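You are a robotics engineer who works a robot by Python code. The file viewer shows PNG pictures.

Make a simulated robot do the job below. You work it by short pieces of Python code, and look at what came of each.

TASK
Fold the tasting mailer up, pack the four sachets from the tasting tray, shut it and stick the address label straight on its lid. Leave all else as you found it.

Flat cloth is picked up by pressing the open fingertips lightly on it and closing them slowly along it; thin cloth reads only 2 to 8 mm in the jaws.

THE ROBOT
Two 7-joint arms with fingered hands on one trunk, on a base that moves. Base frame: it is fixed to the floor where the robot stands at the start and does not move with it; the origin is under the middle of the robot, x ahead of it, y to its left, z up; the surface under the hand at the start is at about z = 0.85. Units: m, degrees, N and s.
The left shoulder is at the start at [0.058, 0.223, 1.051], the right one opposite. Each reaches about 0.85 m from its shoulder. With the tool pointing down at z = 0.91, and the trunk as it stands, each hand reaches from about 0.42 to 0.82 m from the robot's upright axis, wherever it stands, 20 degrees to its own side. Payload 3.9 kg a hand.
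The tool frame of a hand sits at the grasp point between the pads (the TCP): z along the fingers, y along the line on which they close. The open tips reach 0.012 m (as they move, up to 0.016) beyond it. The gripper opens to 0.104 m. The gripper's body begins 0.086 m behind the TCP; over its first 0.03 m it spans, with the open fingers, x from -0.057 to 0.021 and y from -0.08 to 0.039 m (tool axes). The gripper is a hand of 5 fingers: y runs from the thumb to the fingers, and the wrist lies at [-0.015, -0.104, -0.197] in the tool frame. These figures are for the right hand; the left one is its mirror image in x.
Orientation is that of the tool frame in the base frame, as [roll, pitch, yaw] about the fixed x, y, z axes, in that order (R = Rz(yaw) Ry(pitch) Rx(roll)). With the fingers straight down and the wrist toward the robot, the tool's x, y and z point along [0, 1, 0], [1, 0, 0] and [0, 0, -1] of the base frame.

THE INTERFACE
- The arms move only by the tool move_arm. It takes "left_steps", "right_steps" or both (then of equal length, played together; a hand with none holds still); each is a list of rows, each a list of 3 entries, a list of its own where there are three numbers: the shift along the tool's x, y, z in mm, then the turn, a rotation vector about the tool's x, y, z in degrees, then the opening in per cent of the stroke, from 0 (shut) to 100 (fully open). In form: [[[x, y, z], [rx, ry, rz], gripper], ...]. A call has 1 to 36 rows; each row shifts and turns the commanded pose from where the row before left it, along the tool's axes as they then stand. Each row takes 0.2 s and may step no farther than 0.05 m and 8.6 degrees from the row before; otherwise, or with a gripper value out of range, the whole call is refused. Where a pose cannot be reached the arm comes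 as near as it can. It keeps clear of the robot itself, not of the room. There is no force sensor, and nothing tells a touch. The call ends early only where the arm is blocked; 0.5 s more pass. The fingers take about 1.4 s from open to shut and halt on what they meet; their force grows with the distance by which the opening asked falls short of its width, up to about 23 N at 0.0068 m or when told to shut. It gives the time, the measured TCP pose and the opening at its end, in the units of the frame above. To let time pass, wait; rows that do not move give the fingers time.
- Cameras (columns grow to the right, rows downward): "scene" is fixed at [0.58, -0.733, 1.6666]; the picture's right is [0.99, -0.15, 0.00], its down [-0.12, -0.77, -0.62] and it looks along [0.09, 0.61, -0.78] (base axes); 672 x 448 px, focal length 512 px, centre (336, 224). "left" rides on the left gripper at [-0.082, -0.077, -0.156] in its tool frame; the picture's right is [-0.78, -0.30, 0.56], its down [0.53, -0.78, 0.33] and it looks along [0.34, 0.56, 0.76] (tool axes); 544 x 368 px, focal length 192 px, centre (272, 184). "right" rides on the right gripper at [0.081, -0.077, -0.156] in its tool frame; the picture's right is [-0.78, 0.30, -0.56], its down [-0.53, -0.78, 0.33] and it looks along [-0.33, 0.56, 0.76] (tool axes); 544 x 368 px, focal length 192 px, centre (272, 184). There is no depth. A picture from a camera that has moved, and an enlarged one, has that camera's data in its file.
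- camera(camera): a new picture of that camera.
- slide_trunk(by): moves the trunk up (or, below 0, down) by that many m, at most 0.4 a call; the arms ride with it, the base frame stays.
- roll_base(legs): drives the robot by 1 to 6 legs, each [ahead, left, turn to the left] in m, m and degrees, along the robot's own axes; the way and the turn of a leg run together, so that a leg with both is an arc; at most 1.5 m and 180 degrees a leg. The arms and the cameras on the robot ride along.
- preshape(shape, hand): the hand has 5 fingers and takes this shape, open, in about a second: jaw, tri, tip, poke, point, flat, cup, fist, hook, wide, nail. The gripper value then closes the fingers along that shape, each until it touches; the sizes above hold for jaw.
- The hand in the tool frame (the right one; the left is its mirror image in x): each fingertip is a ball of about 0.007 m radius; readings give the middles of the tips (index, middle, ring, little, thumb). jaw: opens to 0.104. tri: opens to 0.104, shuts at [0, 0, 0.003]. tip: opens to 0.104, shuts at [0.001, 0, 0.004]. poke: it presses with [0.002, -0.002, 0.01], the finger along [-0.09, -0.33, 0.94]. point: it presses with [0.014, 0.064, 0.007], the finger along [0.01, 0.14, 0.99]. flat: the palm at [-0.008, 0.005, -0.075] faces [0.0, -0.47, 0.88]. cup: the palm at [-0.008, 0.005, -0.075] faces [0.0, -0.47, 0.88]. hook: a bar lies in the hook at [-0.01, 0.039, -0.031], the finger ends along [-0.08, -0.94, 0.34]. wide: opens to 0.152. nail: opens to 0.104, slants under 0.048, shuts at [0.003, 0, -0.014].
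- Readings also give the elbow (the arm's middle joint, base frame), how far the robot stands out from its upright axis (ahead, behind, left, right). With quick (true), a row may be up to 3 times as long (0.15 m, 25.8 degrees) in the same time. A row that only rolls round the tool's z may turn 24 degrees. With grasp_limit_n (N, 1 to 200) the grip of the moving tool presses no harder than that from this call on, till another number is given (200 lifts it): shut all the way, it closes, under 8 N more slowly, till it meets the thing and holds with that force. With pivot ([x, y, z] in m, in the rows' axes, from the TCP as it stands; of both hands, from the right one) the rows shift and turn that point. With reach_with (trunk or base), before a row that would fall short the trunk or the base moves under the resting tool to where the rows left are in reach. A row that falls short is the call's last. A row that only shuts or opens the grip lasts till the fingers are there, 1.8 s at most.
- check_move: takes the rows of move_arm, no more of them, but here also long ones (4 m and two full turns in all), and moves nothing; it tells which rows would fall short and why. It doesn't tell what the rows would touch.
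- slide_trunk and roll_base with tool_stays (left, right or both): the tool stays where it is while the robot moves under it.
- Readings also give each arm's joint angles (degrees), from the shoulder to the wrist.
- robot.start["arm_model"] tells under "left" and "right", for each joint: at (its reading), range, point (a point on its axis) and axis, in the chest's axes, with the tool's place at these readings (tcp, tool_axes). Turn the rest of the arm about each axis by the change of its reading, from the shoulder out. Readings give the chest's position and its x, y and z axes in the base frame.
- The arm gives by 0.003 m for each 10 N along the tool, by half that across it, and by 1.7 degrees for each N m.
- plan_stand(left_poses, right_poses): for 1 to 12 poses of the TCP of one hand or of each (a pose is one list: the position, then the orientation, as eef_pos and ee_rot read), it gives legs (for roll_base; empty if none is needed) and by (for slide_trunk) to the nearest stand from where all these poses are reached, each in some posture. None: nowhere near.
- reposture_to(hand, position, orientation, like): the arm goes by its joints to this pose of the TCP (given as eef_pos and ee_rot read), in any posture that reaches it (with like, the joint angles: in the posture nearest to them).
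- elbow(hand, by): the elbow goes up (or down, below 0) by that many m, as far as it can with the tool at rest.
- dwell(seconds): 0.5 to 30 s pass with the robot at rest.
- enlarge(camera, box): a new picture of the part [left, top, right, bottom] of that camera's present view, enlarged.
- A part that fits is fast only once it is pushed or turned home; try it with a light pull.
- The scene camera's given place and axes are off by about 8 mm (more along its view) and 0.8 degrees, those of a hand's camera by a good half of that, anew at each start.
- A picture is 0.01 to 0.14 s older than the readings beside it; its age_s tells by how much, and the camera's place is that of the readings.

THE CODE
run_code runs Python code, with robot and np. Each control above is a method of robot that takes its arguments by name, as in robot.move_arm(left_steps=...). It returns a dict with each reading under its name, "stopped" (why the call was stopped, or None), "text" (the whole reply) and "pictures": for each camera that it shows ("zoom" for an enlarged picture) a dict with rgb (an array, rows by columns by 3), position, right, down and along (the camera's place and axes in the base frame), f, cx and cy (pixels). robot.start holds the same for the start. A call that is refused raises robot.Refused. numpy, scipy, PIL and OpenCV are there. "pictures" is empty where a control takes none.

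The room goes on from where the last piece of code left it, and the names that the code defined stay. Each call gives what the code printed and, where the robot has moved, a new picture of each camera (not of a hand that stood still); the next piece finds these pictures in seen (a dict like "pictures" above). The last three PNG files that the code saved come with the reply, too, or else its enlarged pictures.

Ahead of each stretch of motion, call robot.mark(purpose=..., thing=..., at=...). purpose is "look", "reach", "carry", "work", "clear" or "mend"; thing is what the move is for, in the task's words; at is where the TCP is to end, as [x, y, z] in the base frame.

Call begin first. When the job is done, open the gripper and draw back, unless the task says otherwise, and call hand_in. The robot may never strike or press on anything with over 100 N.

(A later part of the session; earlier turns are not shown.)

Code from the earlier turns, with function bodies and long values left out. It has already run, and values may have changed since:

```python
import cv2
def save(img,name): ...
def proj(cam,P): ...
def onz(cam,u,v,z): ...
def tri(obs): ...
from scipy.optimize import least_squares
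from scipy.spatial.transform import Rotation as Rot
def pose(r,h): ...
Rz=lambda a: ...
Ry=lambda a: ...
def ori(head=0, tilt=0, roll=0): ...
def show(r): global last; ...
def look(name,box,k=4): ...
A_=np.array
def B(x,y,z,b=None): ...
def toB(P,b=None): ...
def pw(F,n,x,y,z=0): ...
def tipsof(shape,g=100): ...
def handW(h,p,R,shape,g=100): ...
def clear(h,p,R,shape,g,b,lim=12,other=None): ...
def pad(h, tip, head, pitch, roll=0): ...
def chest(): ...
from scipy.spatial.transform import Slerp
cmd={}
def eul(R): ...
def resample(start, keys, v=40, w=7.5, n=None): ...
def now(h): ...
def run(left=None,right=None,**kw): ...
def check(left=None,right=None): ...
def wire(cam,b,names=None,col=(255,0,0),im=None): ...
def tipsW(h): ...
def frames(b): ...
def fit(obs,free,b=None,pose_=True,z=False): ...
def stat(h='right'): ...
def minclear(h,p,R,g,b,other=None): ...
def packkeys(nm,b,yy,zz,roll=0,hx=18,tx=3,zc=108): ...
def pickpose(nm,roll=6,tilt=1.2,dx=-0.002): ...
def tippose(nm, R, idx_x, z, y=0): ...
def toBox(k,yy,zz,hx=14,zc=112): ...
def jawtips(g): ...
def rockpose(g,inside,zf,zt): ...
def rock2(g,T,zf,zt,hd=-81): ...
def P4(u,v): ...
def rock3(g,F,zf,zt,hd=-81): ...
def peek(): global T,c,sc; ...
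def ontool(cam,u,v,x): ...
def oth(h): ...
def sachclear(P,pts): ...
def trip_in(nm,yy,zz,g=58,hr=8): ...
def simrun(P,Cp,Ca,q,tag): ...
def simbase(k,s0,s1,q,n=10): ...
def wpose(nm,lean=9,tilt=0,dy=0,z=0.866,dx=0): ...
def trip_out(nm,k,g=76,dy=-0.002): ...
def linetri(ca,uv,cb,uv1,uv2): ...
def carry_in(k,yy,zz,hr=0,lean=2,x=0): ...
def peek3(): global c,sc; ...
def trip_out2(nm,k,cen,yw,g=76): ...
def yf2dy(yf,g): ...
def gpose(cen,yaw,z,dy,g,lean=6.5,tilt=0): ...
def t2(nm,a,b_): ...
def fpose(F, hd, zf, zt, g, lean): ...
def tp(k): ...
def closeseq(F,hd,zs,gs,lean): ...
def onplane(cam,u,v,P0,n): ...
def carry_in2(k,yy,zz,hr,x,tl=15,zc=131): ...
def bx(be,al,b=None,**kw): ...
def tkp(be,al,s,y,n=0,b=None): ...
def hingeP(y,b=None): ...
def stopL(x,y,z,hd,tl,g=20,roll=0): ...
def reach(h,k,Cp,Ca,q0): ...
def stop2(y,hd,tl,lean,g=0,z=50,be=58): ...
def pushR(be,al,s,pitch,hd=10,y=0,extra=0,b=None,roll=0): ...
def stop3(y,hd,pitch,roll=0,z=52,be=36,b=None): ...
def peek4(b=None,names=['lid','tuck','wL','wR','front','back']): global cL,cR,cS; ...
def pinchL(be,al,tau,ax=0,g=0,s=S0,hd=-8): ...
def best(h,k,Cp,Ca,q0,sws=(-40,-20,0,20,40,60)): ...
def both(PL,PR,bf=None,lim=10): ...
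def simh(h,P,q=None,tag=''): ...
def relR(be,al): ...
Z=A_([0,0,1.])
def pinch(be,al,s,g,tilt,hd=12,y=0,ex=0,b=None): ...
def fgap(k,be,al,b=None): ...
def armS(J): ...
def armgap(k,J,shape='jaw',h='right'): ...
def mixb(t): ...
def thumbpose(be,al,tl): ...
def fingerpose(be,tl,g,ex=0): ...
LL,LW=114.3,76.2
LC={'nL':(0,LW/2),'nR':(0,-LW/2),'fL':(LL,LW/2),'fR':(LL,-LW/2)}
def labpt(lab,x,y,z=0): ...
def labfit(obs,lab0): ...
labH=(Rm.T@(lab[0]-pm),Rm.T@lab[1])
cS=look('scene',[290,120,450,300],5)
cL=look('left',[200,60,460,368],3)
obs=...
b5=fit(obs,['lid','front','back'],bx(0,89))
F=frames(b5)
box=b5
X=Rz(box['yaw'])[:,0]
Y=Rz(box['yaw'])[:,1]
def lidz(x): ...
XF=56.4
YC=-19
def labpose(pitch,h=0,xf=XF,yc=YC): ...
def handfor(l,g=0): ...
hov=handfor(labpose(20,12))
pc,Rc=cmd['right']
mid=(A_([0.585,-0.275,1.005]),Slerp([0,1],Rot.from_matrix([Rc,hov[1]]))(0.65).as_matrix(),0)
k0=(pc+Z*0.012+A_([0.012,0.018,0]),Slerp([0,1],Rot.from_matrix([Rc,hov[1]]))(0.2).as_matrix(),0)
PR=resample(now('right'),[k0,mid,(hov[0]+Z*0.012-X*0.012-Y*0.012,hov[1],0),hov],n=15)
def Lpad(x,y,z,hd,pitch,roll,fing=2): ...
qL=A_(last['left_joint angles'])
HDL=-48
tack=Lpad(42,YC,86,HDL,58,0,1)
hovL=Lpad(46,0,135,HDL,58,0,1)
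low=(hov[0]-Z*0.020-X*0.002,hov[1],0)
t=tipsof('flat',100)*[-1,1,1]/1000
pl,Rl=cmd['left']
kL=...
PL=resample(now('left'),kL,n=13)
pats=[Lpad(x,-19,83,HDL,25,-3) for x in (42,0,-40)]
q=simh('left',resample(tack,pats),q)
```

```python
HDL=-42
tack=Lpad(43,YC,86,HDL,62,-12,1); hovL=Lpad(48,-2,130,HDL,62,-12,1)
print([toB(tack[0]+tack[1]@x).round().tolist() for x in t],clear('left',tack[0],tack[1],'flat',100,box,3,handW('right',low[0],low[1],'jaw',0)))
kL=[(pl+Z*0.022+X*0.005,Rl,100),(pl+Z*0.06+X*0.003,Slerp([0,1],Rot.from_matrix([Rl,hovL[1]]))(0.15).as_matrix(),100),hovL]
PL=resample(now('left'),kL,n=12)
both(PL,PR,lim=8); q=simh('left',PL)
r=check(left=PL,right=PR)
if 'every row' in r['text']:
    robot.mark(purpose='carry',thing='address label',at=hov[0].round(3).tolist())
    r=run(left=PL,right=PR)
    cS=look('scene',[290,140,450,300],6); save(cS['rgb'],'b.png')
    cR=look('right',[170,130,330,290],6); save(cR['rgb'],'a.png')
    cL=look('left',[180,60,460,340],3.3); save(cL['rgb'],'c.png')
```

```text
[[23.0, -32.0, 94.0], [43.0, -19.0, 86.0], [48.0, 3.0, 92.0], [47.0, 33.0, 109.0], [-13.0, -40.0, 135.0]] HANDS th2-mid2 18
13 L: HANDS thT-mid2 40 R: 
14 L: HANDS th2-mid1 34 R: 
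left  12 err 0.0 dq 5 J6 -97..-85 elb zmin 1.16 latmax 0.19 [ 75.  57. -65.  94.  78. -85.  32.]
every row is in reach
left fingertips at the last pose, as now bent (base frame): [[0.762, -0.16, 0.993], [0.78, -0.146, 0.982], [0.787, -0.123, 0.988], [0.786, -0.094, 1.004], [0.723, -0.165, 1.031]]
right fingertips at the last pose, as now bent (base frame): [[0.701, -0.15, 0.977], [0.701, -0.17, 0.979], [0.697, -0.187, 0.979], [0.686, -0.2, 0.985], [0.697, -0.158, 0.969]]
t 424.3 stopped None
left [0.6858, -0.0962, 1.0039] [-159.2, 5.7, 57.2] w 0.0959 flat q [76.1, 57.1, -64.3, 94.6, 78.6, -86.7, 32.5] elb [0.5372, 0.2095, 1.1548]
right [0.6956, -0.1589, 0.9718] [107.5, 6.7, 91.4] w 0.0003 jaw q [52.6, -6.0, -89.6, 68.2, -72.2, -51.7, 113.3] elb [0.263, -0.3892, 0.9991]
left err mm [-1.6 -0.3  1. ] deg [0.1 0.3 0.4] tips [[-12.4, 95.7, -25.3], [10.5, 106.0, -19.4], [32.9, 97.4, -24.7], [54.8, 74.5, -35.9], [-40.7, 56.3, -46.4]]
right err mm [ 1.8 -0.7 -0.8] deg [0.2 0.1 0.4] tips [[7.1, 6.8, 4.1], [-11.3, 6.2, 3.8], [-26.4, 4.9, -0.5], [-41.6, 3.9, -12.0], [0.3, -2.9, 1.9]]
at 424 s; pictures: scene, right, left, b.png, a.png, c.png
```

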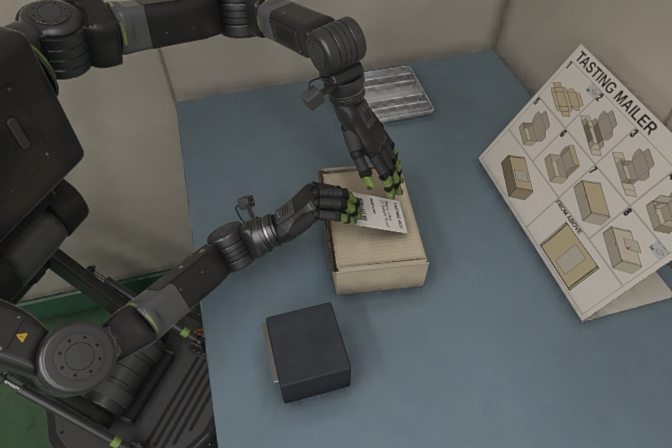

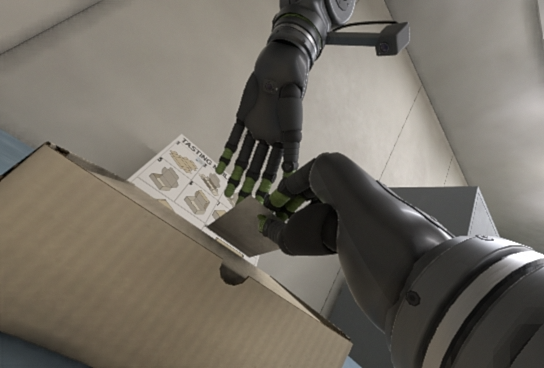

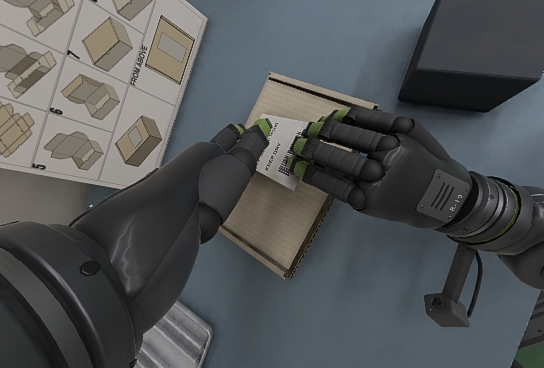

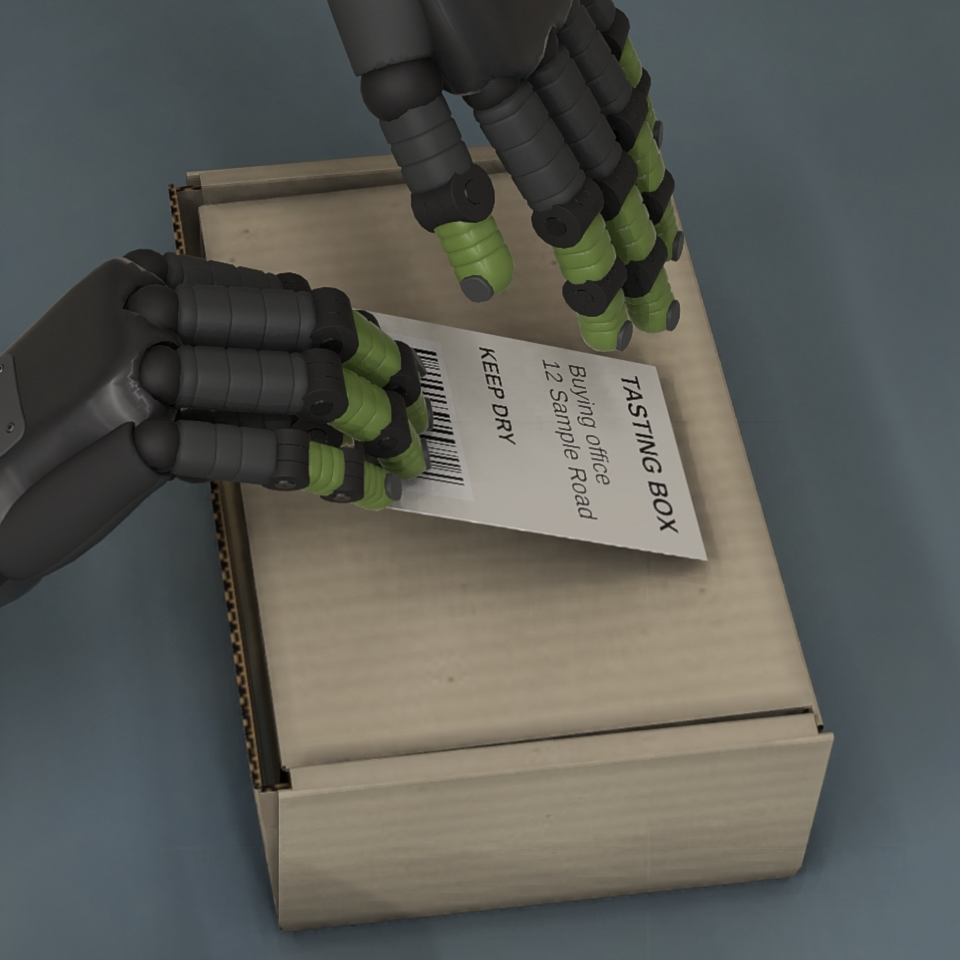

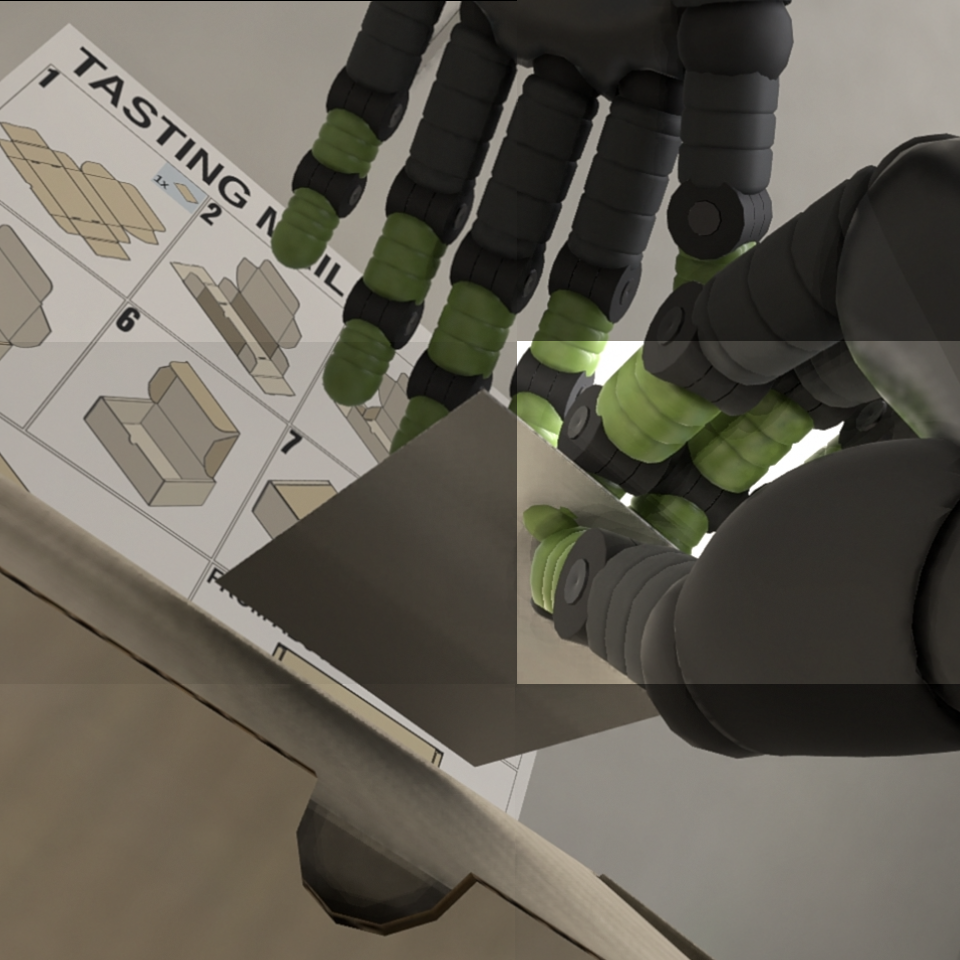

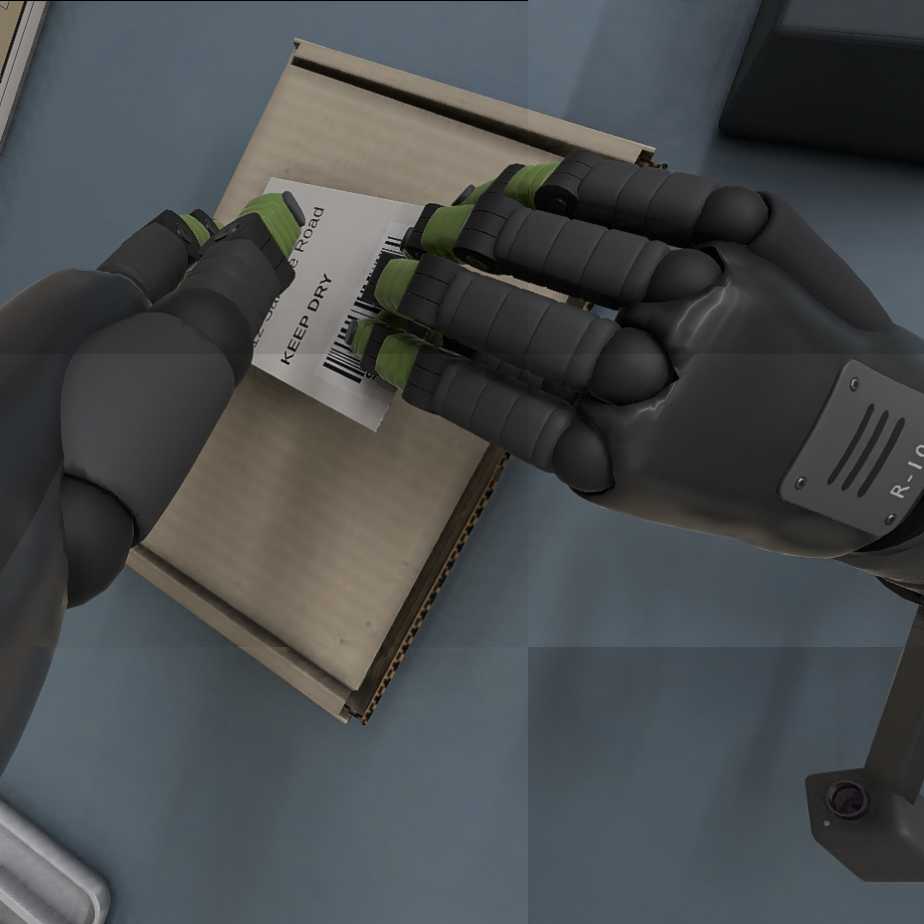

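```python
obs=[(cS,'fL',(656,367)),(cS,'fR',(707,560)),(cR,'nL',(484,391)),(cR,'fL',(218,581)),(cR,'fR',(475,766)),(cL,'fR',(271,178)),(cL,'nL',(376,431))]
pm,Rm=pose(last,'right'); lab=labfit(obs,(pm+Rm@labH[0],Rm@labH[1]))
print('pred',Rot.from_matrix(Rm@labH[1]).as_euler('xyz',degrees=True).round(1),toB(pm+Rm@labH[0]).round(1))
print({k:toB(labpt(lab,*v)).round(1).tolist() for k,v in LC.items()})
obs=[(cS,'lid',(310.5,113),(200,206)),(cS,'sR',(-80.5,-122.5),(281,929)),(cS,'sR',(-80.5,-200),(278,790)),(cS,'sR',(80.5,-200),(832,734)),(cS,'sR',(80.5,-122.5),(800,874)),
(cS,'front',(-155.5,-121.3),(257,788)),(cS,'front',(-155.5,121.3),(173,187)),(cS,'lid',(157,-113),(811,711)),
(cL,'lid',(310.5,113),(357,691)),(cL,'lid',(157,-113),(294,65)),(cL,'front',(-155.5,-121.3),(666,166)),(cL,'front',(-155.5,121.3),(364,723)),(cL,'sR',(-80.5,-200),(654,149)),(cL,'sR',(80.5,-200),(296,40))]
b6=fit(obs,['lid','front','back'],box)
# same-camera check of straightness in the scene picture
zf=lab[0][2]-LL/1000*np.sin(np.radians(20))
a,b_=onz(cS,656,367,zf),onz(cS,707,560,zf); print('far edge yaw',np.degrees(np.arctan2(*(a-b_)[1::-1]))-90)
a,b_=onz(cS,173,187,0.927),onz(cS,257,788,0.927); print('front wall yaw',np.degrees(np.arctan2(*(a-b_)[1::-1]))-90)
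a,b_=onz(cS,832,734,0.9305),onz(cS,278,790,0.9305); print('side wall yaw',np.degrees(np.arctan2(*(a-b_)[1::-1])))
```

```text
near mid [ 683.6 -165.1  980.5] roll,pitch,yaw [ 1.5 23.5 -0.6] res mm [-0.3 -0.5  0.1  0.1  0.5  0.4 -0.2  0.2  0.1  0.7 -0.4 -0.5 -0.5  0.8]
pred [ 0.2 20.1 -1.3] [-49.2 -19.8 125.7]
{'nL': [-49.7, 14.4, 128.9], 'nR': [-48.9, -61.8, 127.1], 'fL': [55.1, 16.6, 83.3], 'fR': [55.9, -59.6, 81.5]}
c [ 0.7336 -0.1421  0.8525] yaw -1.8 {'front': 84.9, 'back': 94.0, 'lid': 86.7, 'wR': 90.0, 'eBR': 90.7, 'sR': 90.0, 'eFR': 90.0, 'tR': 80.0, 'iR': 101.0, 'eBL': 92.0, 'eFL': 88.0, 'sL': 90.0, 'tL': 80.0, 'iL': 101.0, 'wL': 89.0, 'tuck': 89.0} tip None res [ 0.  1. -3. -1. -0. -2.  1. -4. -2. -2.  0.  8. -1.  0. -2.  3. -3. -0. -0. -2.  2. -5. -2.  0. -1.  3. -5. -0.]
far edge yaw -1.7217371254499199
front wall yaw -1.7949504090406379
side wall yaw -1.9669735414173337
at 424 s; pictures: none, as the robot has not moved
```

```python
box=b6; X=Rz(box['yaw'])[:,0]; Y=Rz(box['yaw'])[:,1]
labH=(Rm.T@(lab[0]-pm),Rm.T@lab[1]); pinL=A_([16,4.5,0])/1000; pinH=labH[0]+labH[1]@pinL
pc,Rc=cmd['right']; bias=pm-pc; dR=Rm@Rc.T
Rl=Rz(box['yaw']+0.25)@Ry(23.5); Rt=Rl@labH[1].T
def handpiv(pitch,h=0):
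    l=labpose(pitch,h); return (l[0]+l[1]@pinL-Rt@pinH-bias,dR.T@Rt,0)
PR=[handpiv(23.5,3),handpiv(23.5,0),handpiv(21.5),handpiv(19),handpiv(17),handpiv(16)]
for k in PR: print(toB(k[0]+bias).round(1),clear('right',k[0]+bias,dR@k[1],'jaw',0,box,8))
bl=pose(last,'left')[0]-cmd['left'][0]
def Lk(*a):
    k=Lpad(*a); return (k[0]-bl,k[1],100)
PL=resample(now('left'),[Lk(43,YC,94,HDL,62,-12,1)],n=5)+[Lk(43,YC,z,HDL,62,-12,1) for z in (90,87,84.8)]
both(PL,PR,lim=3)
r=check(left=PL,right=PR)
if 'every row' in r['text']:
    robot.mark(purpose='carry',thing='address label (lay its far edge on the lid)',at=(PR[-1][0]+bias).round(3).tolist())
    r=run(left=PL,right=PR); stat('left')
    cS=look('scene',[290,140,450,300],6); save(cS['rgb'],'b.png')
    cR=look('right',[170,130,330,290],6); save(cR['rgb'],'a.png')
    cL=look('left',[180,40,460,320],3.3); save(cL['rgb'],'c.png')
```

```text
[-36.5 -12.8 115.1] 
[-36.5 -12.8 112.1] 
[-37.9 -12.8 108.9] 
[-39.3 -12.8 104.9] front:th1 6(-175,-14)
[-40.4 -12.8 101.7] front:th1 3(-172,-14) | lid:th2 7(313,-14)
[-40.9 -12.8 100. ] front:th1 2(-170,-14) | lid:th2 6(314,-14) | tuck:th2 7(293,-14)
0 L: HANDS th2-mid1 30 R: 
1 L: HANDS th2-mid1 27 R: 
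2 L: HANDS th2-mid1 25 R: 
3 L: HANDS th2-mid1 25 R: 
4 L: HANDS th2-mid1 23 R: 
5 L: HANDS th2-mid2 22 R: 
6 L: HANDS th2-mid2 21 R: 
7 L: lid:midT 1(188,-19) | HANDS th2-mid2 20 R: 
every row is in reach
left fingertips at the last pose, as now bent (base frame): [[0.758, -0.176, 0.947], [0.776, -0.161, 0.936], [0.783, -0.138, 0.941], [0.782, -0.11, 0.958], [0.719, -0.181, 0.984]]
right fingertips at the last pose, as now bent (base frame): [[0.698, -0.146, 0.958], [0.697, -0.164, 0.96], [0.694, -0.18, 0.961], [0.683, -0.195, 0.967], [0.693, -0.155, 0.95]]
t 426.3 stopped None
left [0.6823, -0.1099, 0.9559] [-159.4, 5.5, 57.1] w 0.0959 flat q [71.2, 55.2, -66.0, 94.3, 74.6, -81.3, 34.1] elb [0.5383, 0.1979, 1.1413]
right [0.6932, -0.1545, 0.9542] [107.2, 8.2, 90.8] w 0.0003 jaw q [51.6, -7.4, -92.2, 64.7, -74.3, -53.7, 115.2] elb [0.2602, -0.3846, 0.9977]
left err mm [-1.1  1.6 -0.9] deg [0.1 0.  0.2] tips [[-12.4, 95.7, -25.3], [10.8, 106.3, -19.6], [32.9, 97.4, -24.7], [54.8, 74.5, -35.9], [-40.7, 56.3, -46.4]]
right err mm [ 2.7 -1.6  0.9] deg [ 0.  -0.3  0.2] tips [[7.1, 6.8, 4.1], [-11.3, 6.2, 3.8], [-26.4, 4.9, -0.5], [-41.6, 3.9, -12.0], [0.3, -2.9, 1.9]]
t 426.3 err [-1.2  1.6 -0.9] other [ 2.7 -1.5  0.9] w 0.0959 tips y [-31.7 -16.8   6.1  35.3 -37.8] z [ 94.6  83.4  89.1 105.5 130.8] tool y [ 95.7 106.3  97.4  74.5  56.3]
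at 426 s; pictures: scene, right, left, b.png, a.png, c.png
```

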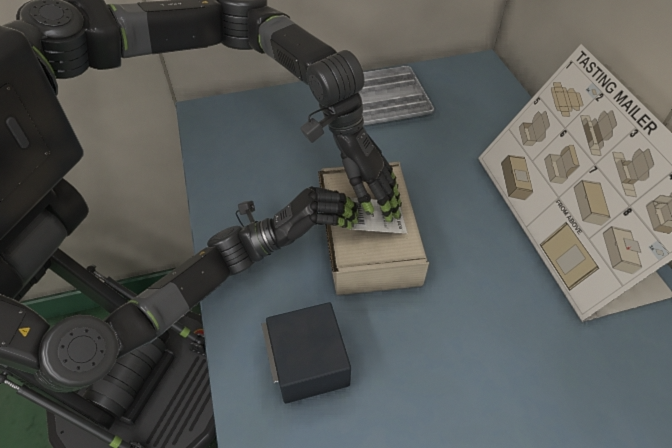

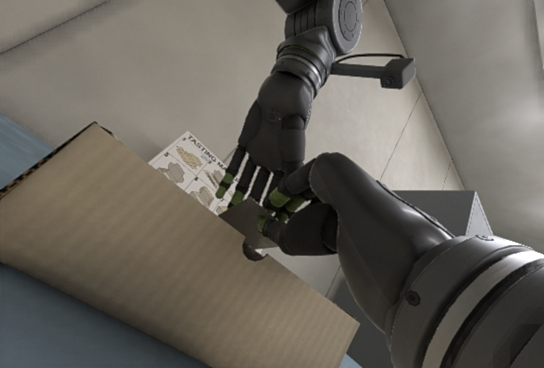

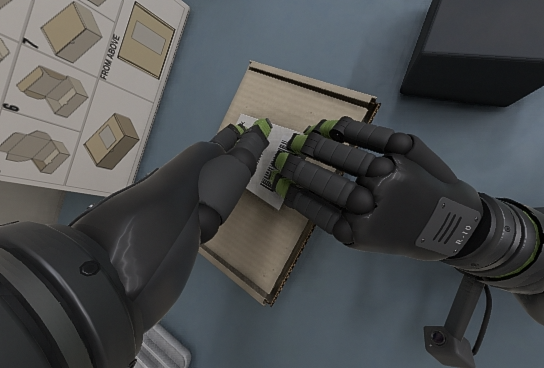

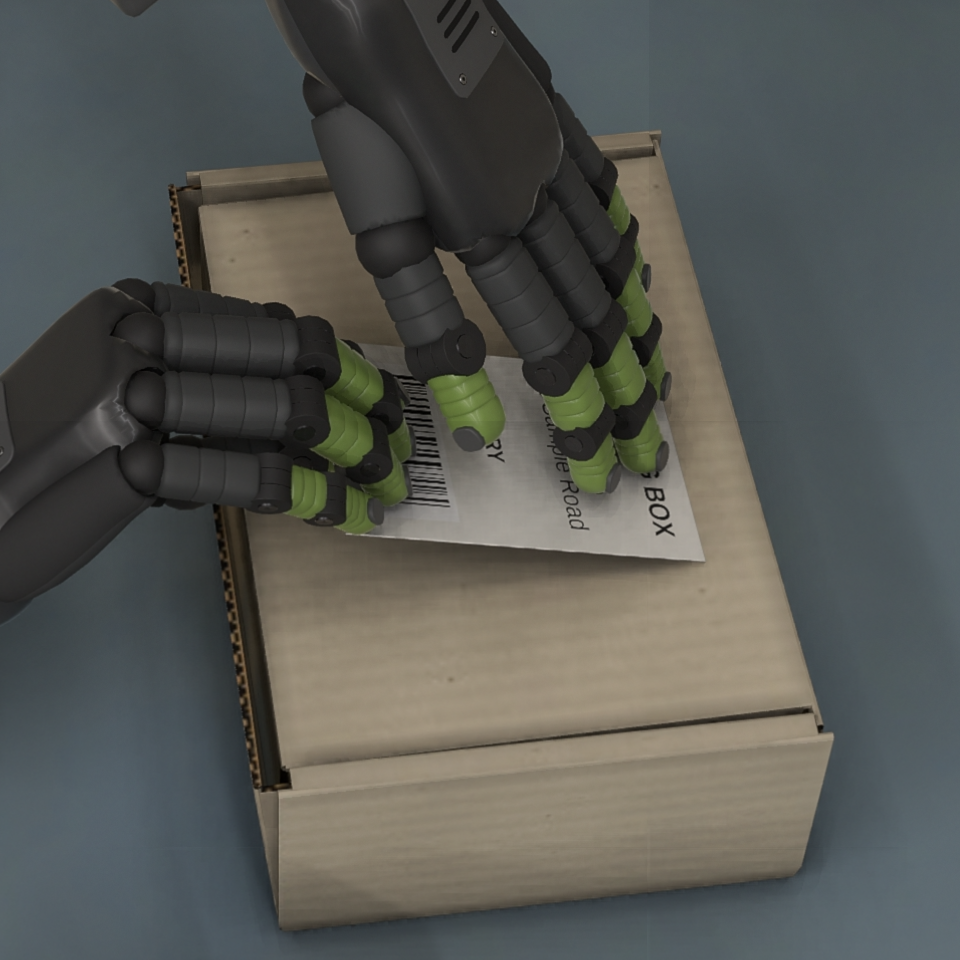

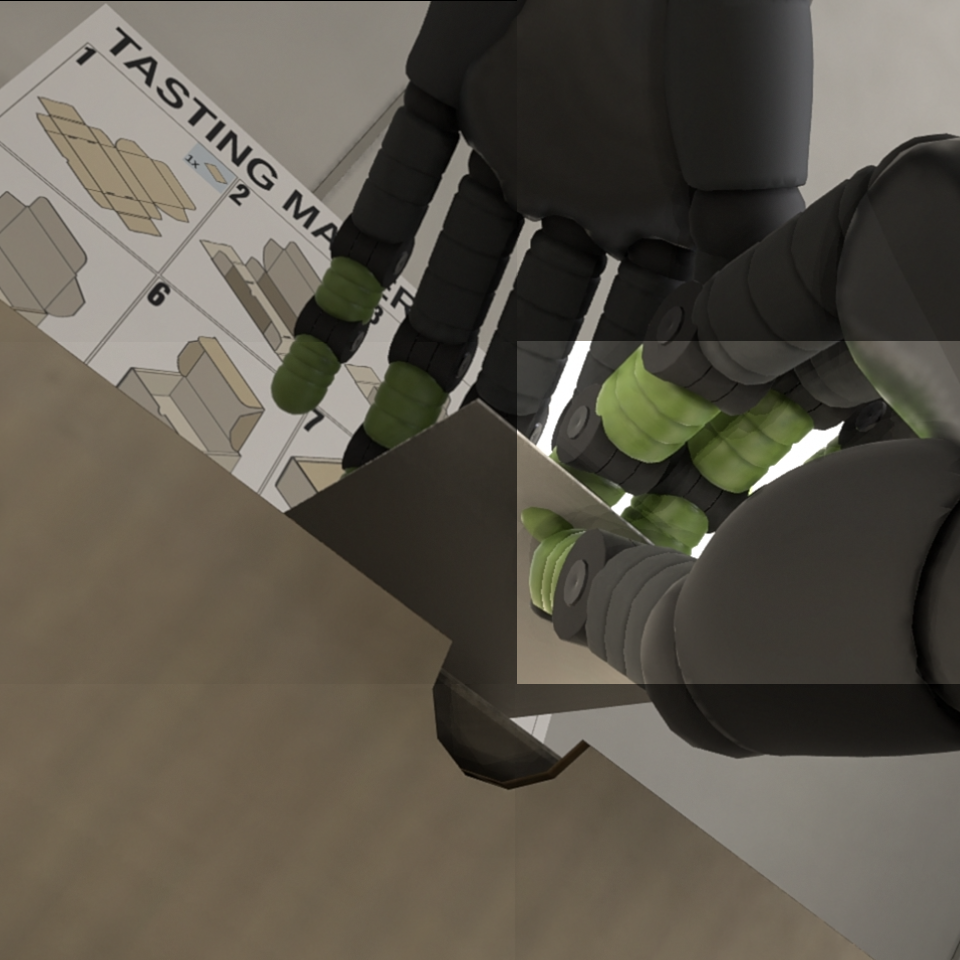

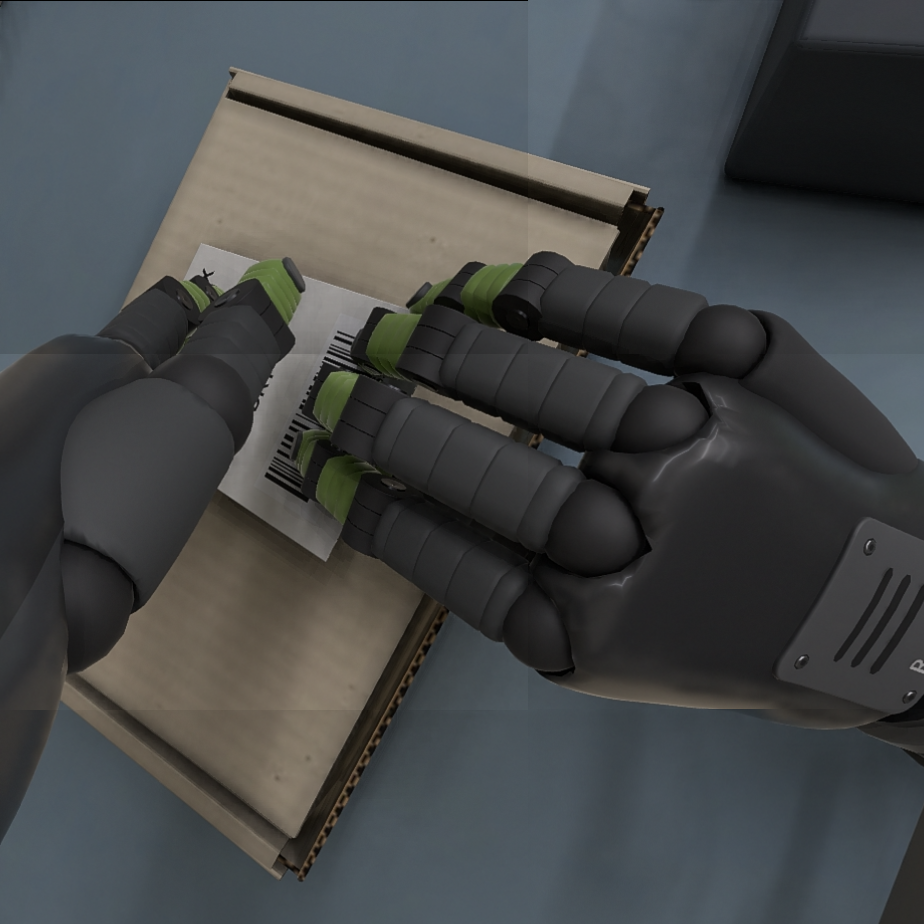

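```python
obs=[(cS,'fR',(704,561)),(cR,'nL',(478,401)),(cL,'fR',(203,243)),(cL,'nL',(326,561))]
pm,Rm=pose(last,'right')
edges=[(cS,'fR','nR',(362,536)),(cS,'fL','nL',(372,345)),(cS,'fL','nL',(520,358)),(cS,'fL','fR',(668,425)),(cR,'fL','nL',(287,513)),(cR,'fR','nR',(512,717)),(cR,'nL','nR',(640,536)),(cL,'fR','nR',(400,306)),(cL,'fL','nL',(222,490))]
def labfit2(obs,edges,lab0):
    def mk(x): return (lab0[0]+x[:3]/1000,Rot.from_rotvec(np.radians(x[3:6])).as_matrix()@lab0[1])
    def f(x):
        l=mk(x); r=[]
        for c,k,uv in obs: r+=list((proj(c,labpt(l,*LC[k]))[0]-uv)*np.linalg.norm(l[0]-c['position'])/c['f']*1000)
        for c,k1,k2,uv in edges:
            a=proj(c,labpt(l,*LC[k1]))[0]; b_=proj(c,labpt(l,*LC[k2]))[0]; d=(b_-a)/np.linalg.norm(b_-a); e=uv-a
            r.append((d[0]*e[1]-d[1]*e[0])*np.linalg.norm(l[0]-c['position'])/c['f']*1000)
        return A_(r)
    s=least_squares(f,np.zeros(6)); l=mk(s.x)
    print('roll,pitch,yaw',Rot.from_matrix(l[1]).as_euler('xyz',degrees=True).round(1),'res mm',s.fun.round(1)); return l
lab=labfit2(obs,edges,labpose(16))
print({k:toB(labpt(lab,*v)).round(1).tolist() for k,v in LC.items()})
print('L tips in label',((tipsW('left')-lab[0])@lab[1]*1000).round(1)); print('R tips',((tipsW('right')-lab[0])@lab[1]*1000).round(1))
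c4=look('scene',[380,195,420,240],6); save(cv2.resize(c4['rgb'],None,fx=3,fy=3,interpolation=cv2.INTER_CUBIC),'a.png')
```

```text
roll,pitch,yaw [ 0.2 15.7 -1.6] res mm [-0.1 -0.   1.2  1.1 -1.1 -0.4 -0.4  1.3 -0.1 -0.4 -0.2 -0.  -1.  -1.2 -0.2  0.1 -1.3]
{'nL': [-54.0, 19.3, 107.4], 'nR': [-53.8, -56.9, 107.2], 'fL': [56.1, 19.6, 76.4], 'fR': [56.2, -56.6, 76.2]}
L tips in label [[ 79.5 -13.1   9.3]
 [100.2   1.8   3.4]
 [104.6  24.6  10.5]
 [ 97.6  53.9  25.4]
 [ 33.  -19.   33.8]]
R tips [[ 19.2  13.2   3.9]
 [ 18.9  -5.1   6.1]
 [ 14.6 -20.2   7.2]
 [  3.  -35.4   8.8]
 [ 16.7   5.   -4.6]]
at 426 s; pictures: a.png
```

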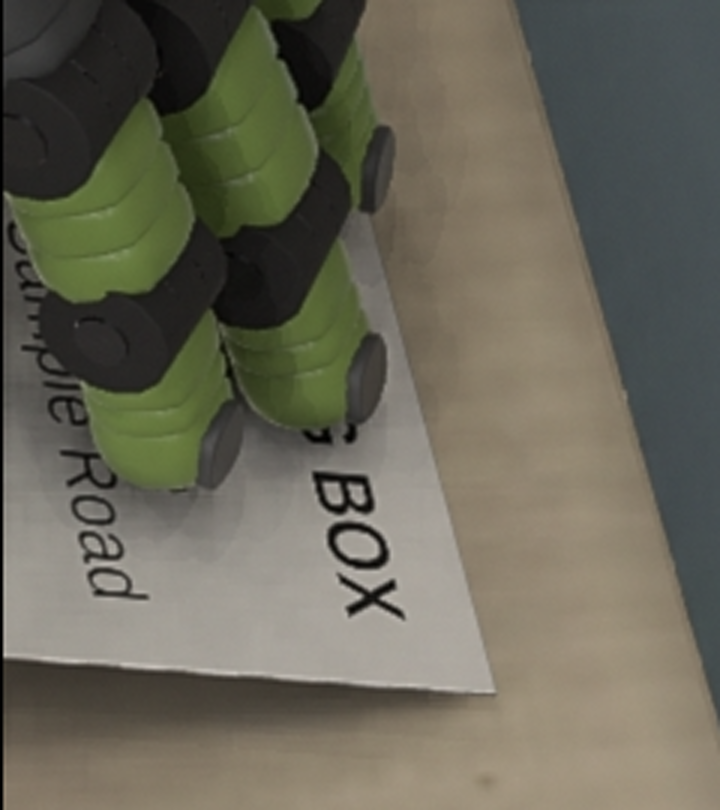

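```python
pc,Rc=cmd['right']; pl,Rl=cmd['left']
PR=[(pc-X*a/1000+Z*z/1000,Rc,g) for a,z,g in [(0,3,0),(0.5,5,9),(1.5,6,12),(8,7,12),(17,9,12),(28,11,12),(44,15,16),(68,22,30),(95,30,45)]]
PL=[(pl-Z*z/1000,Rl,100) for z in (0.3,0.6,1,1,1.3,2.2,3.4,4.2,4.5)]
for k in PR[:6]: print(clear('right',k[0]+pm-pc,k[1],'jaw',k[2],box,8))
r=check(left=PL,right=PR)
if 'every row' in r['text']:
    robot.mark(purpose='clear',thing='address label (thumb out from under it)',at=PR[-1][0].round(3).tolist())
    r=run(left=PL,right=PR); stat('left')
    cS=look('scene',[290,140,450,300],6); save(cS['rgb'],'b.png')
    cL=look('left',[180,40,460,320],3.3); save(cL['rgb'],'c.png')
```

```text
front:th1 6(-175,-15)
front:th1 4(-172,-15) | lid:th2 8(315,-15)
front:th1 4(-172,-15)



every row is in reach
left fingertips at the last pose, as now bent (base frame): [[0.758, -0.176, 0.943], [0.777, -0.162, 0.932], [0.782, -0.138, 0.937], [0.782, -0.11, 0.954], [0.719, -0.181, 0.98]]
right fingertips at the last pose, as now bent (base frame): [[0.603, -0.144, 0.988], [0.602, -0.162, 0.99], [0.599, -0.178, 0.991], [0.588, -0.192, 0.996], [0.598, -0.152, 0.98]]
t 428.6 stopped None
left [0.6818, -0.1111, 0.9529] [-159.5, 5.6, 57.0] w 0.0959 flat q [70.6, 55.3, -66.0, 94.3, 74.3, -80.6, 33.9] elb [0.5358, 0.2016, 1.1359]
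right [0.5975, -0.1508, 0.9844] [107.3, 8.3, 90.8] w 0.0455 jaw q [47.0, 4.0, -92.0, 93.3, -68.5, -59.8, 95.6] elb [0.2172, -0.4299, 0.9697]
left err mm [-1.6  0.4  0.6] deg [-0.  -0.   0.2] tips [[-12.4, 95.7, -25.3], [9.6, 105.3, -18.9], [32.9, 97.4, -24.7], [54.8, 74.5, -35.9], [-40.7, 56.3, -46.4]]
right err mm [ 1.9 -0.9  1.1] deg [-0.1 -0.2  0.2] tips [[5.4, 29.9, 3.4], [-10.5, 30.3, 3.6], [-27.7, 31.3, -0.1], [-42.7, 32.6, -12.4], [-0.3, -30.9, 2.8]]
t 428.6 err [-1.7  0.4  0.6] other [ 1.9 -0.8  1.1] w 0.0959 tips y [-33.1 -18.6   4.7  33.9 -39.1] z [ 91.8  80.4  86.3 102.6 128. ] tool y [ 95.7 105.3  97.4  74.5  56.3]
at 429 s; pictures: scene, right, left, b.png, c.png
```

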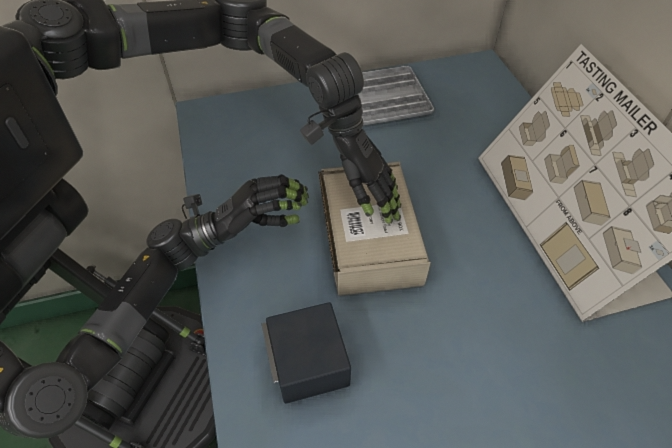

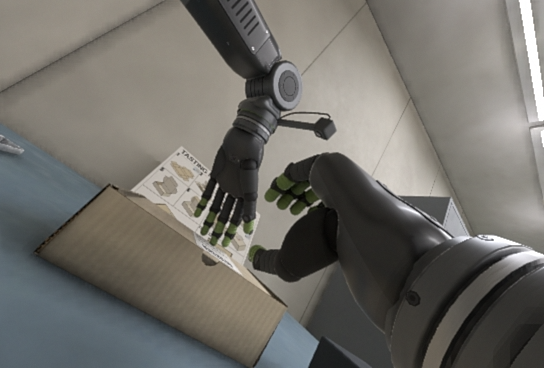

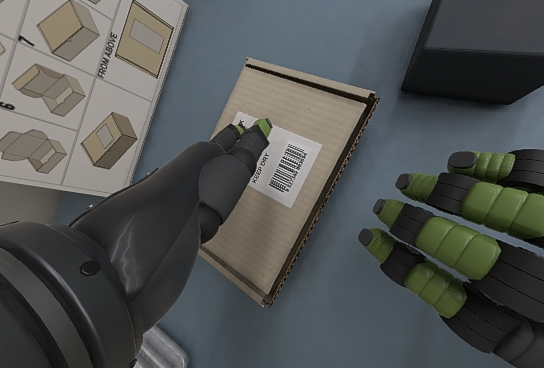

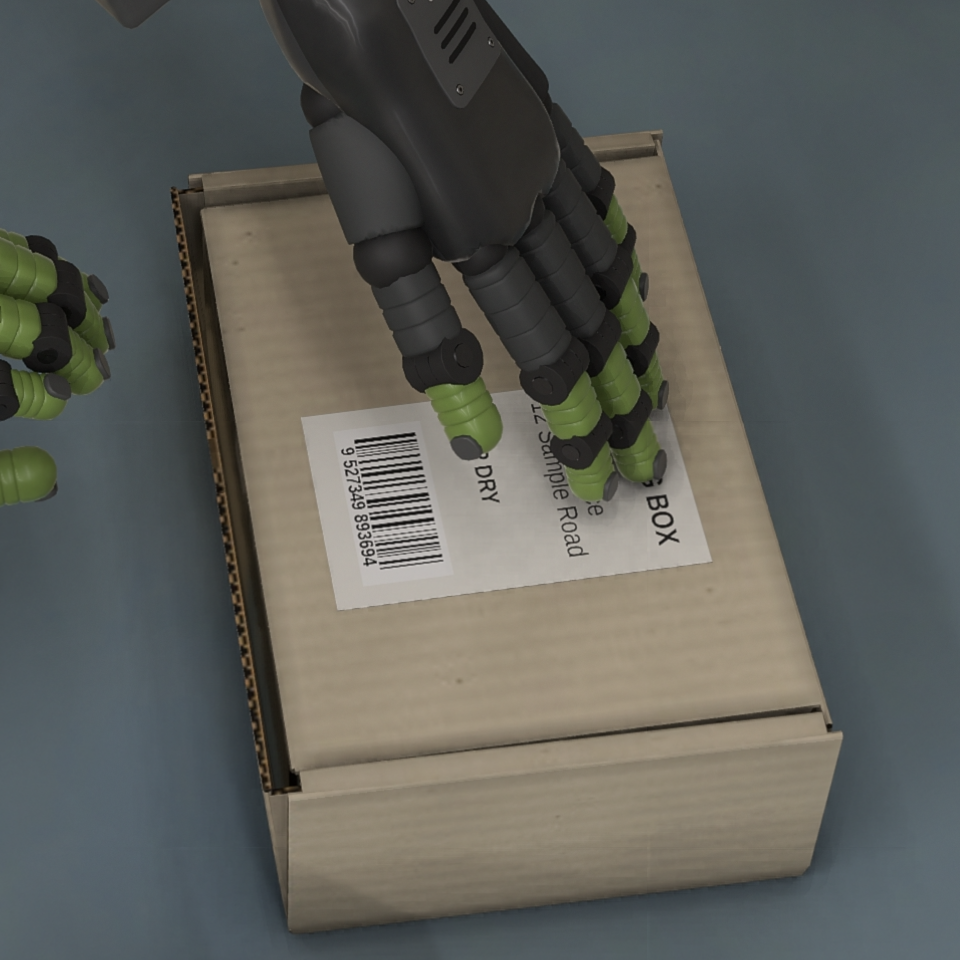

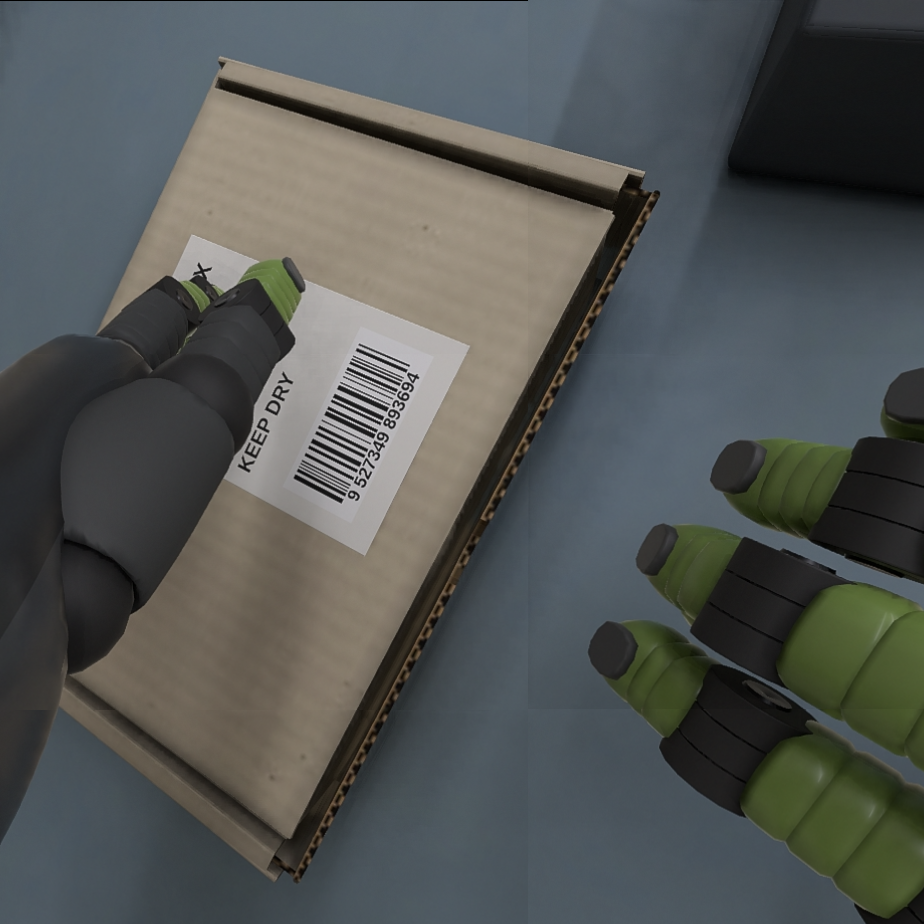

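```python
obs=[(cS,'lid',(310.5,113),(202,209)),(cS,'sR',(-80.5,-122.5),(291,932)),(cS,'sR',(-80.5,-200),(288,793)),(cS,'sR',(80.5,-200),(842,732)),(cS,'sR',(80.5,-122.5),(810,871)),
(cS,'front',(-155.5,-121.3),(267,791)),(cS,'front',(-155.5,121.3),(175,189)),(cS,'lid',(157,-113),(821,709)),(cS,'lid',(157,113),(656,153)),
(cL,'lid',(310.5,113),(291,837)),(cL,'lid',(310.5,-113),(612,212)),(cL,'lid',(157,-113),(217,88)),(cL,'front',(-155.5,-121.3),(657,193)),(cL,'front',(-155.5,121.3),(296,880)),(cL,'sR',(-80.5,-200),(644,173)),(cL,'sR',(80.5,-200),(220,58))]
box=fit(obs,['lid','front','back'],box); X=Rz(box['yaw'])[:,0]; Y=Rz(box['yaw'])[:,1]
lab=labfit([(cS,'nL',(302,417)),(cS,'nR',(337,610)),(cS,'fR',(711,561)),(cL,'fR',(192,235)),(cL,'nR',(470,346)),(cL,'nL',(365,554))],labpose(0))
print({k:toB(labpt(lab,*v)).round(1).tolist() for k,v in LC.items()})
qL=A_(last['left_joint angles'])
for hd,pi,ro in [(-50,25,-5),(-55,30,-5),(-48,35,-6),(-60,28,-5)]:
    ks=[Lpad(x,y,80,hd,pi,ro) for x,y in [(42,-17),(0,-17),(-38,-12)]]
    print(hd,pi,ro,[toB(ks[0][0]+ks[0][1]@x).round().tolist() for x in t]); simh('left',resample(now('left'),ks),qL)
```

```text
c [ 0.7352 -0.1426  0.8525] yaw -1.1 {'front': 85.5, 'back': 93.3, 'lid': 88.0, 'wR': 90.0, 'eBR': 90.7, 'sR': 90.0, 'eFR': 90.0, 'tR': 80.0, 'iR': 101.0, 'eBL': 92.0, 'eFL': 88.0, 'sL': 90.0, 'tL': 80.0, 'iL': 101.0, 'wL': 89.0, 'tuck': 89.0} tip None res [ 3.  3. -2. -1.  1. -2.  1. -5. -2. -1.  4.  8.  0.  1.  1.  2.  3.  7. -2.  3.  3. -0.  1.  1.  3. -3. -0.  3. -0.  6. -4.  4.]
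near mid [ 677.4 -162.   926.4] roll,pitch,yaw [-0.5 -0.9 -0.6] res mm [-0.2  0.   0.5 -0.1  1.2  0.5 -0.2 -0.3  0.7 -0.1  0.3  1.6]
{'nL': [-57.7, 17.6, 73.6], 'nR': [-57.1, -58.6, 74.2], 'fL': [56.6, 18.5, 75.3], 'fR': [57.2, -57.7, 76.0]}
-50 25 -5 [[9.0, -45.0, 80.0], [34.0, -39.0, 80.0], [42.0, -17.0, 80.0], [43.0, 17.0, 84.0], [-41.0, -31.0, 97.0]]
left  8 err 0.0 dq 10 J6 -81..-29 elb zmin 1.11 latmax 0.30 [ 34.  73. -59. 123.  24. -34.  57.]
-55 30 -5 [[7.0, -42.0, 80.0], [32.0, -38.0, 79.0], [42.0, -17.0, 80.0], [46.0, 16.0, 86.0], [-41.0, -25.0, 100.0]]
left  7 err 0.0 dq 11 J6 -81..-32 elb zmin 1.12 latmax 0.30 [ 43.  75. -63. 121.  44. -33.  40.]
-48 35 -6 [[10.0, -46.0, 80.0], [35.0, -39.0, 78.0], [42.0, -17.0, 80.0], [42.0, 16.0, 88.0], [-38.0, -37.0, 105.0]]
left  6 err 0.0 dq 10 J6 -81..-44 elb zmin 1.12 latmax 0.28 [ 48.  72. -65. 124.  41. -47.  50.]
-60 28 -5 [[5.0, -39.0, 80.0], [30.0, -37.0, 79.0], [42.0, -17.0, 80.0], [49.0, 16.0, 85.0], [-42.0, -17.0, 99.0]]
left  8 err 0.0 dq 12 J6 -81..-26 elb zmin 1.12 latmax 0.30 [ 41.  77. -63. 118.  54. -26.  26.]
at 429 s; pictures: none, as the robot has not moved
```

```python
bl=pose(last,'left')[0]-cmd['left'][0]; bl[2]=0
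def pats(hd,pi,ro,spots,dep=3.6):
    P=[]; prev=now('left')
    for i,(x,y) in enumerate(spots):
        zc=lidz(x)+7.0
        up=Lk(x,y,zc+7,hd,pi,ro,2); dn_=Lk(x,y,zc-dep,hd,pi,ro,2)
        lift=(prev[0]+Z*(0.009 if i==0 else 0.0105),prev[1],100)
        P+=[lift]+resample(lift,[up],v=48,w=8)+[Lk(x,y,zc,hd,pi,ro,2),dn_,dn_]
        prev=dn_
    return P
spots=[(47,-24),(42,8),(-30,8),(-16,-21)]
for hd,pi,ro in [(-36,34,-6),(-42,36,-7),(-30,36,-7)]:
    P=pats(hd,pi,ro,spots); k=Lpad(47,-24,80,hd,pi,ro); print(hd,pi,ro,[toB(k[0]+k[1]@x).round().tolist() for x in t]); simh('left',P)
```

```text
-36 34 -6 [[22.0, -59.0, 80.0], [44.0, -48.0, 78.0], [47.0, -24.0, 80.0], [40.0, 9.0, 87.0], [-27.0, -60.0, 104.0]]
left  24 err 0.0 dq 12 J6 -82..-50 elb zmin 1.10 latmax 0.27 [ 50.  63. -67. 123.  30. -60.  66.]
-42 36 -7 [[19.0, -57.0, 81.0], [42.0, -47.0, 78.0], [47.0, -24.0, 80.0], [43.0, 9.0, 88.0], [-29.0, -53.0, 107.0]]
left  24 err 0.0 dq 9 J6 -82..-47 elb zmin 1.11 latmax 0.28 [ 51.  66. -66. 121.  39. -54.  57.]
-30 36 -7 [[26.0, -62.0, 81.0], [47.0, -48.0, 78.0], [47.0, -24.0, 80.0], [36.0, 8.0, 88.0], [-22.0, -68.0, 107.0]]
left  24 err 0.0 dq 12 J6 -82..-59 elb zmin 1.09 latmax 0.25 [ 53.  59. -68. 122.  30. -68.  73.]
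at 429 s; pictures: none, as the robot has not moved
```

```python
spots=[(45,-14),(36,9),(-30,9),(-14,-15)]
PL=pats(-32,33,-5,spots); PL+= [PL[-1],(PL[-1][0]+Z*0.008,PL[-1][1],100),(PL[-1][0]+Z*0.03,PL[-1][1],100)]
restR=(A_([0.50,-0.25,1.07]),ori(0,55,0),100)
pc,Rc=cmd['right']
PR=resample(now('right'),[(pc-X*0.035+Z*0.02-Y*0.015,Rc,65),restR],v=28)
both(PL,PR,lim=-8); simh('left',PL); simh('right',PR)
r=check(left=PL,right=PR)
if 'every row' in r['text']:
    robot.mark(purpose='work',thing='address label (press it on)',at=PL[-3][0].round(3).tolist())
    r=run(left=PL[:-2],right=PR); stat('left')
    cS=look('scene',[290,140,450,300],6); save(cS['rgb'],'b.png')
    cL=look('left',[180,40,460,320],3.3); save(cL['rgb'],'c.png')
```

```text
2 L: HANDS cam-idx2 30 R: 
3 L: HANDS cam-idxT 20 R: 
left  27 err 0.0 dq 14 J6 -82..-55 elb zmin 1.09 latmax 0.26 [ 53.  63. -66. 125.  30. -66.  69.]
right  6 err 0.0 dq 10 J6 -72..-60 elb zmin 0.97 latmax -0.42 [ 55.  25. -81. 134. -26. -72.  74.]
every row is in reach
left fingertips at the last pose, as now bent (base frame): [[0.698, -0.195, 0.964], [0.72, -0.181, 0.959], [0.722, -0.157, 0.96], [0.713, -0.125, 0.966], [0.647, -0.197, 0.982]]
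right fingertips at the last pose, as now bent (base frame): [[0.522, -0.246, 1.092], [0.523, -0.263, 1.093], [0.52, -0.279, 1.095], [0.511, -0.294, 1.103], [0.487, -0.252, 1.042]]
t 434.9 stopped None
left [0.6242, -0.1412, 0.8956] [171.1, 4.2, 59.8] w 0.0959 flat q [51.4, 62.6, -69.5, 124.1, 25.4, -63.1, 72.0] elb [0.4973, 0.2508, 1.0942]
right [0.5012, -0.2531, 1.0684] [124.7, 0.1, 90.2] w 0.0986 jaw q [53.7, 25.0, -80.1, 133.8, -26.6, -70.8, 72.4] elb [0.1681, -0.5397, 1.0155]
left err mm [-1.6  0.3  1.9] deg [-0.   0.   0.2] tips [[-12.4, 95.7, -25.3], [11.1, 107.0, -19.4], [32.6, 98.4, -23.5], [54.8, 74.5, -35.9], [-40.7, 56.3, -46.4]]
right err mm [ 1.2 -3.1 -1.6] deg [-0.1 -0.3  0.2] tips [[7.6, 57.9, 2.7], [-11.7, 58.2, 3.4], [-27.9, 60.1, -0.4], [-44.1, 56.7, -18.9], [-0.6, -59.2, 1.8]]
t 434.9 err [-1.6  0.3  1.9] other [ 1.3 -3.1 -1.6] w 0.0959 tips y [-53.  -38.7 -15.3  17.  -56.2] z [ 83.7  77.9  79.   86.  100.5] tool y [ 95.7 107.   98.4  74.5  56.3]
at 435 s; pictures: scene, right, left, b.png, c.png
```

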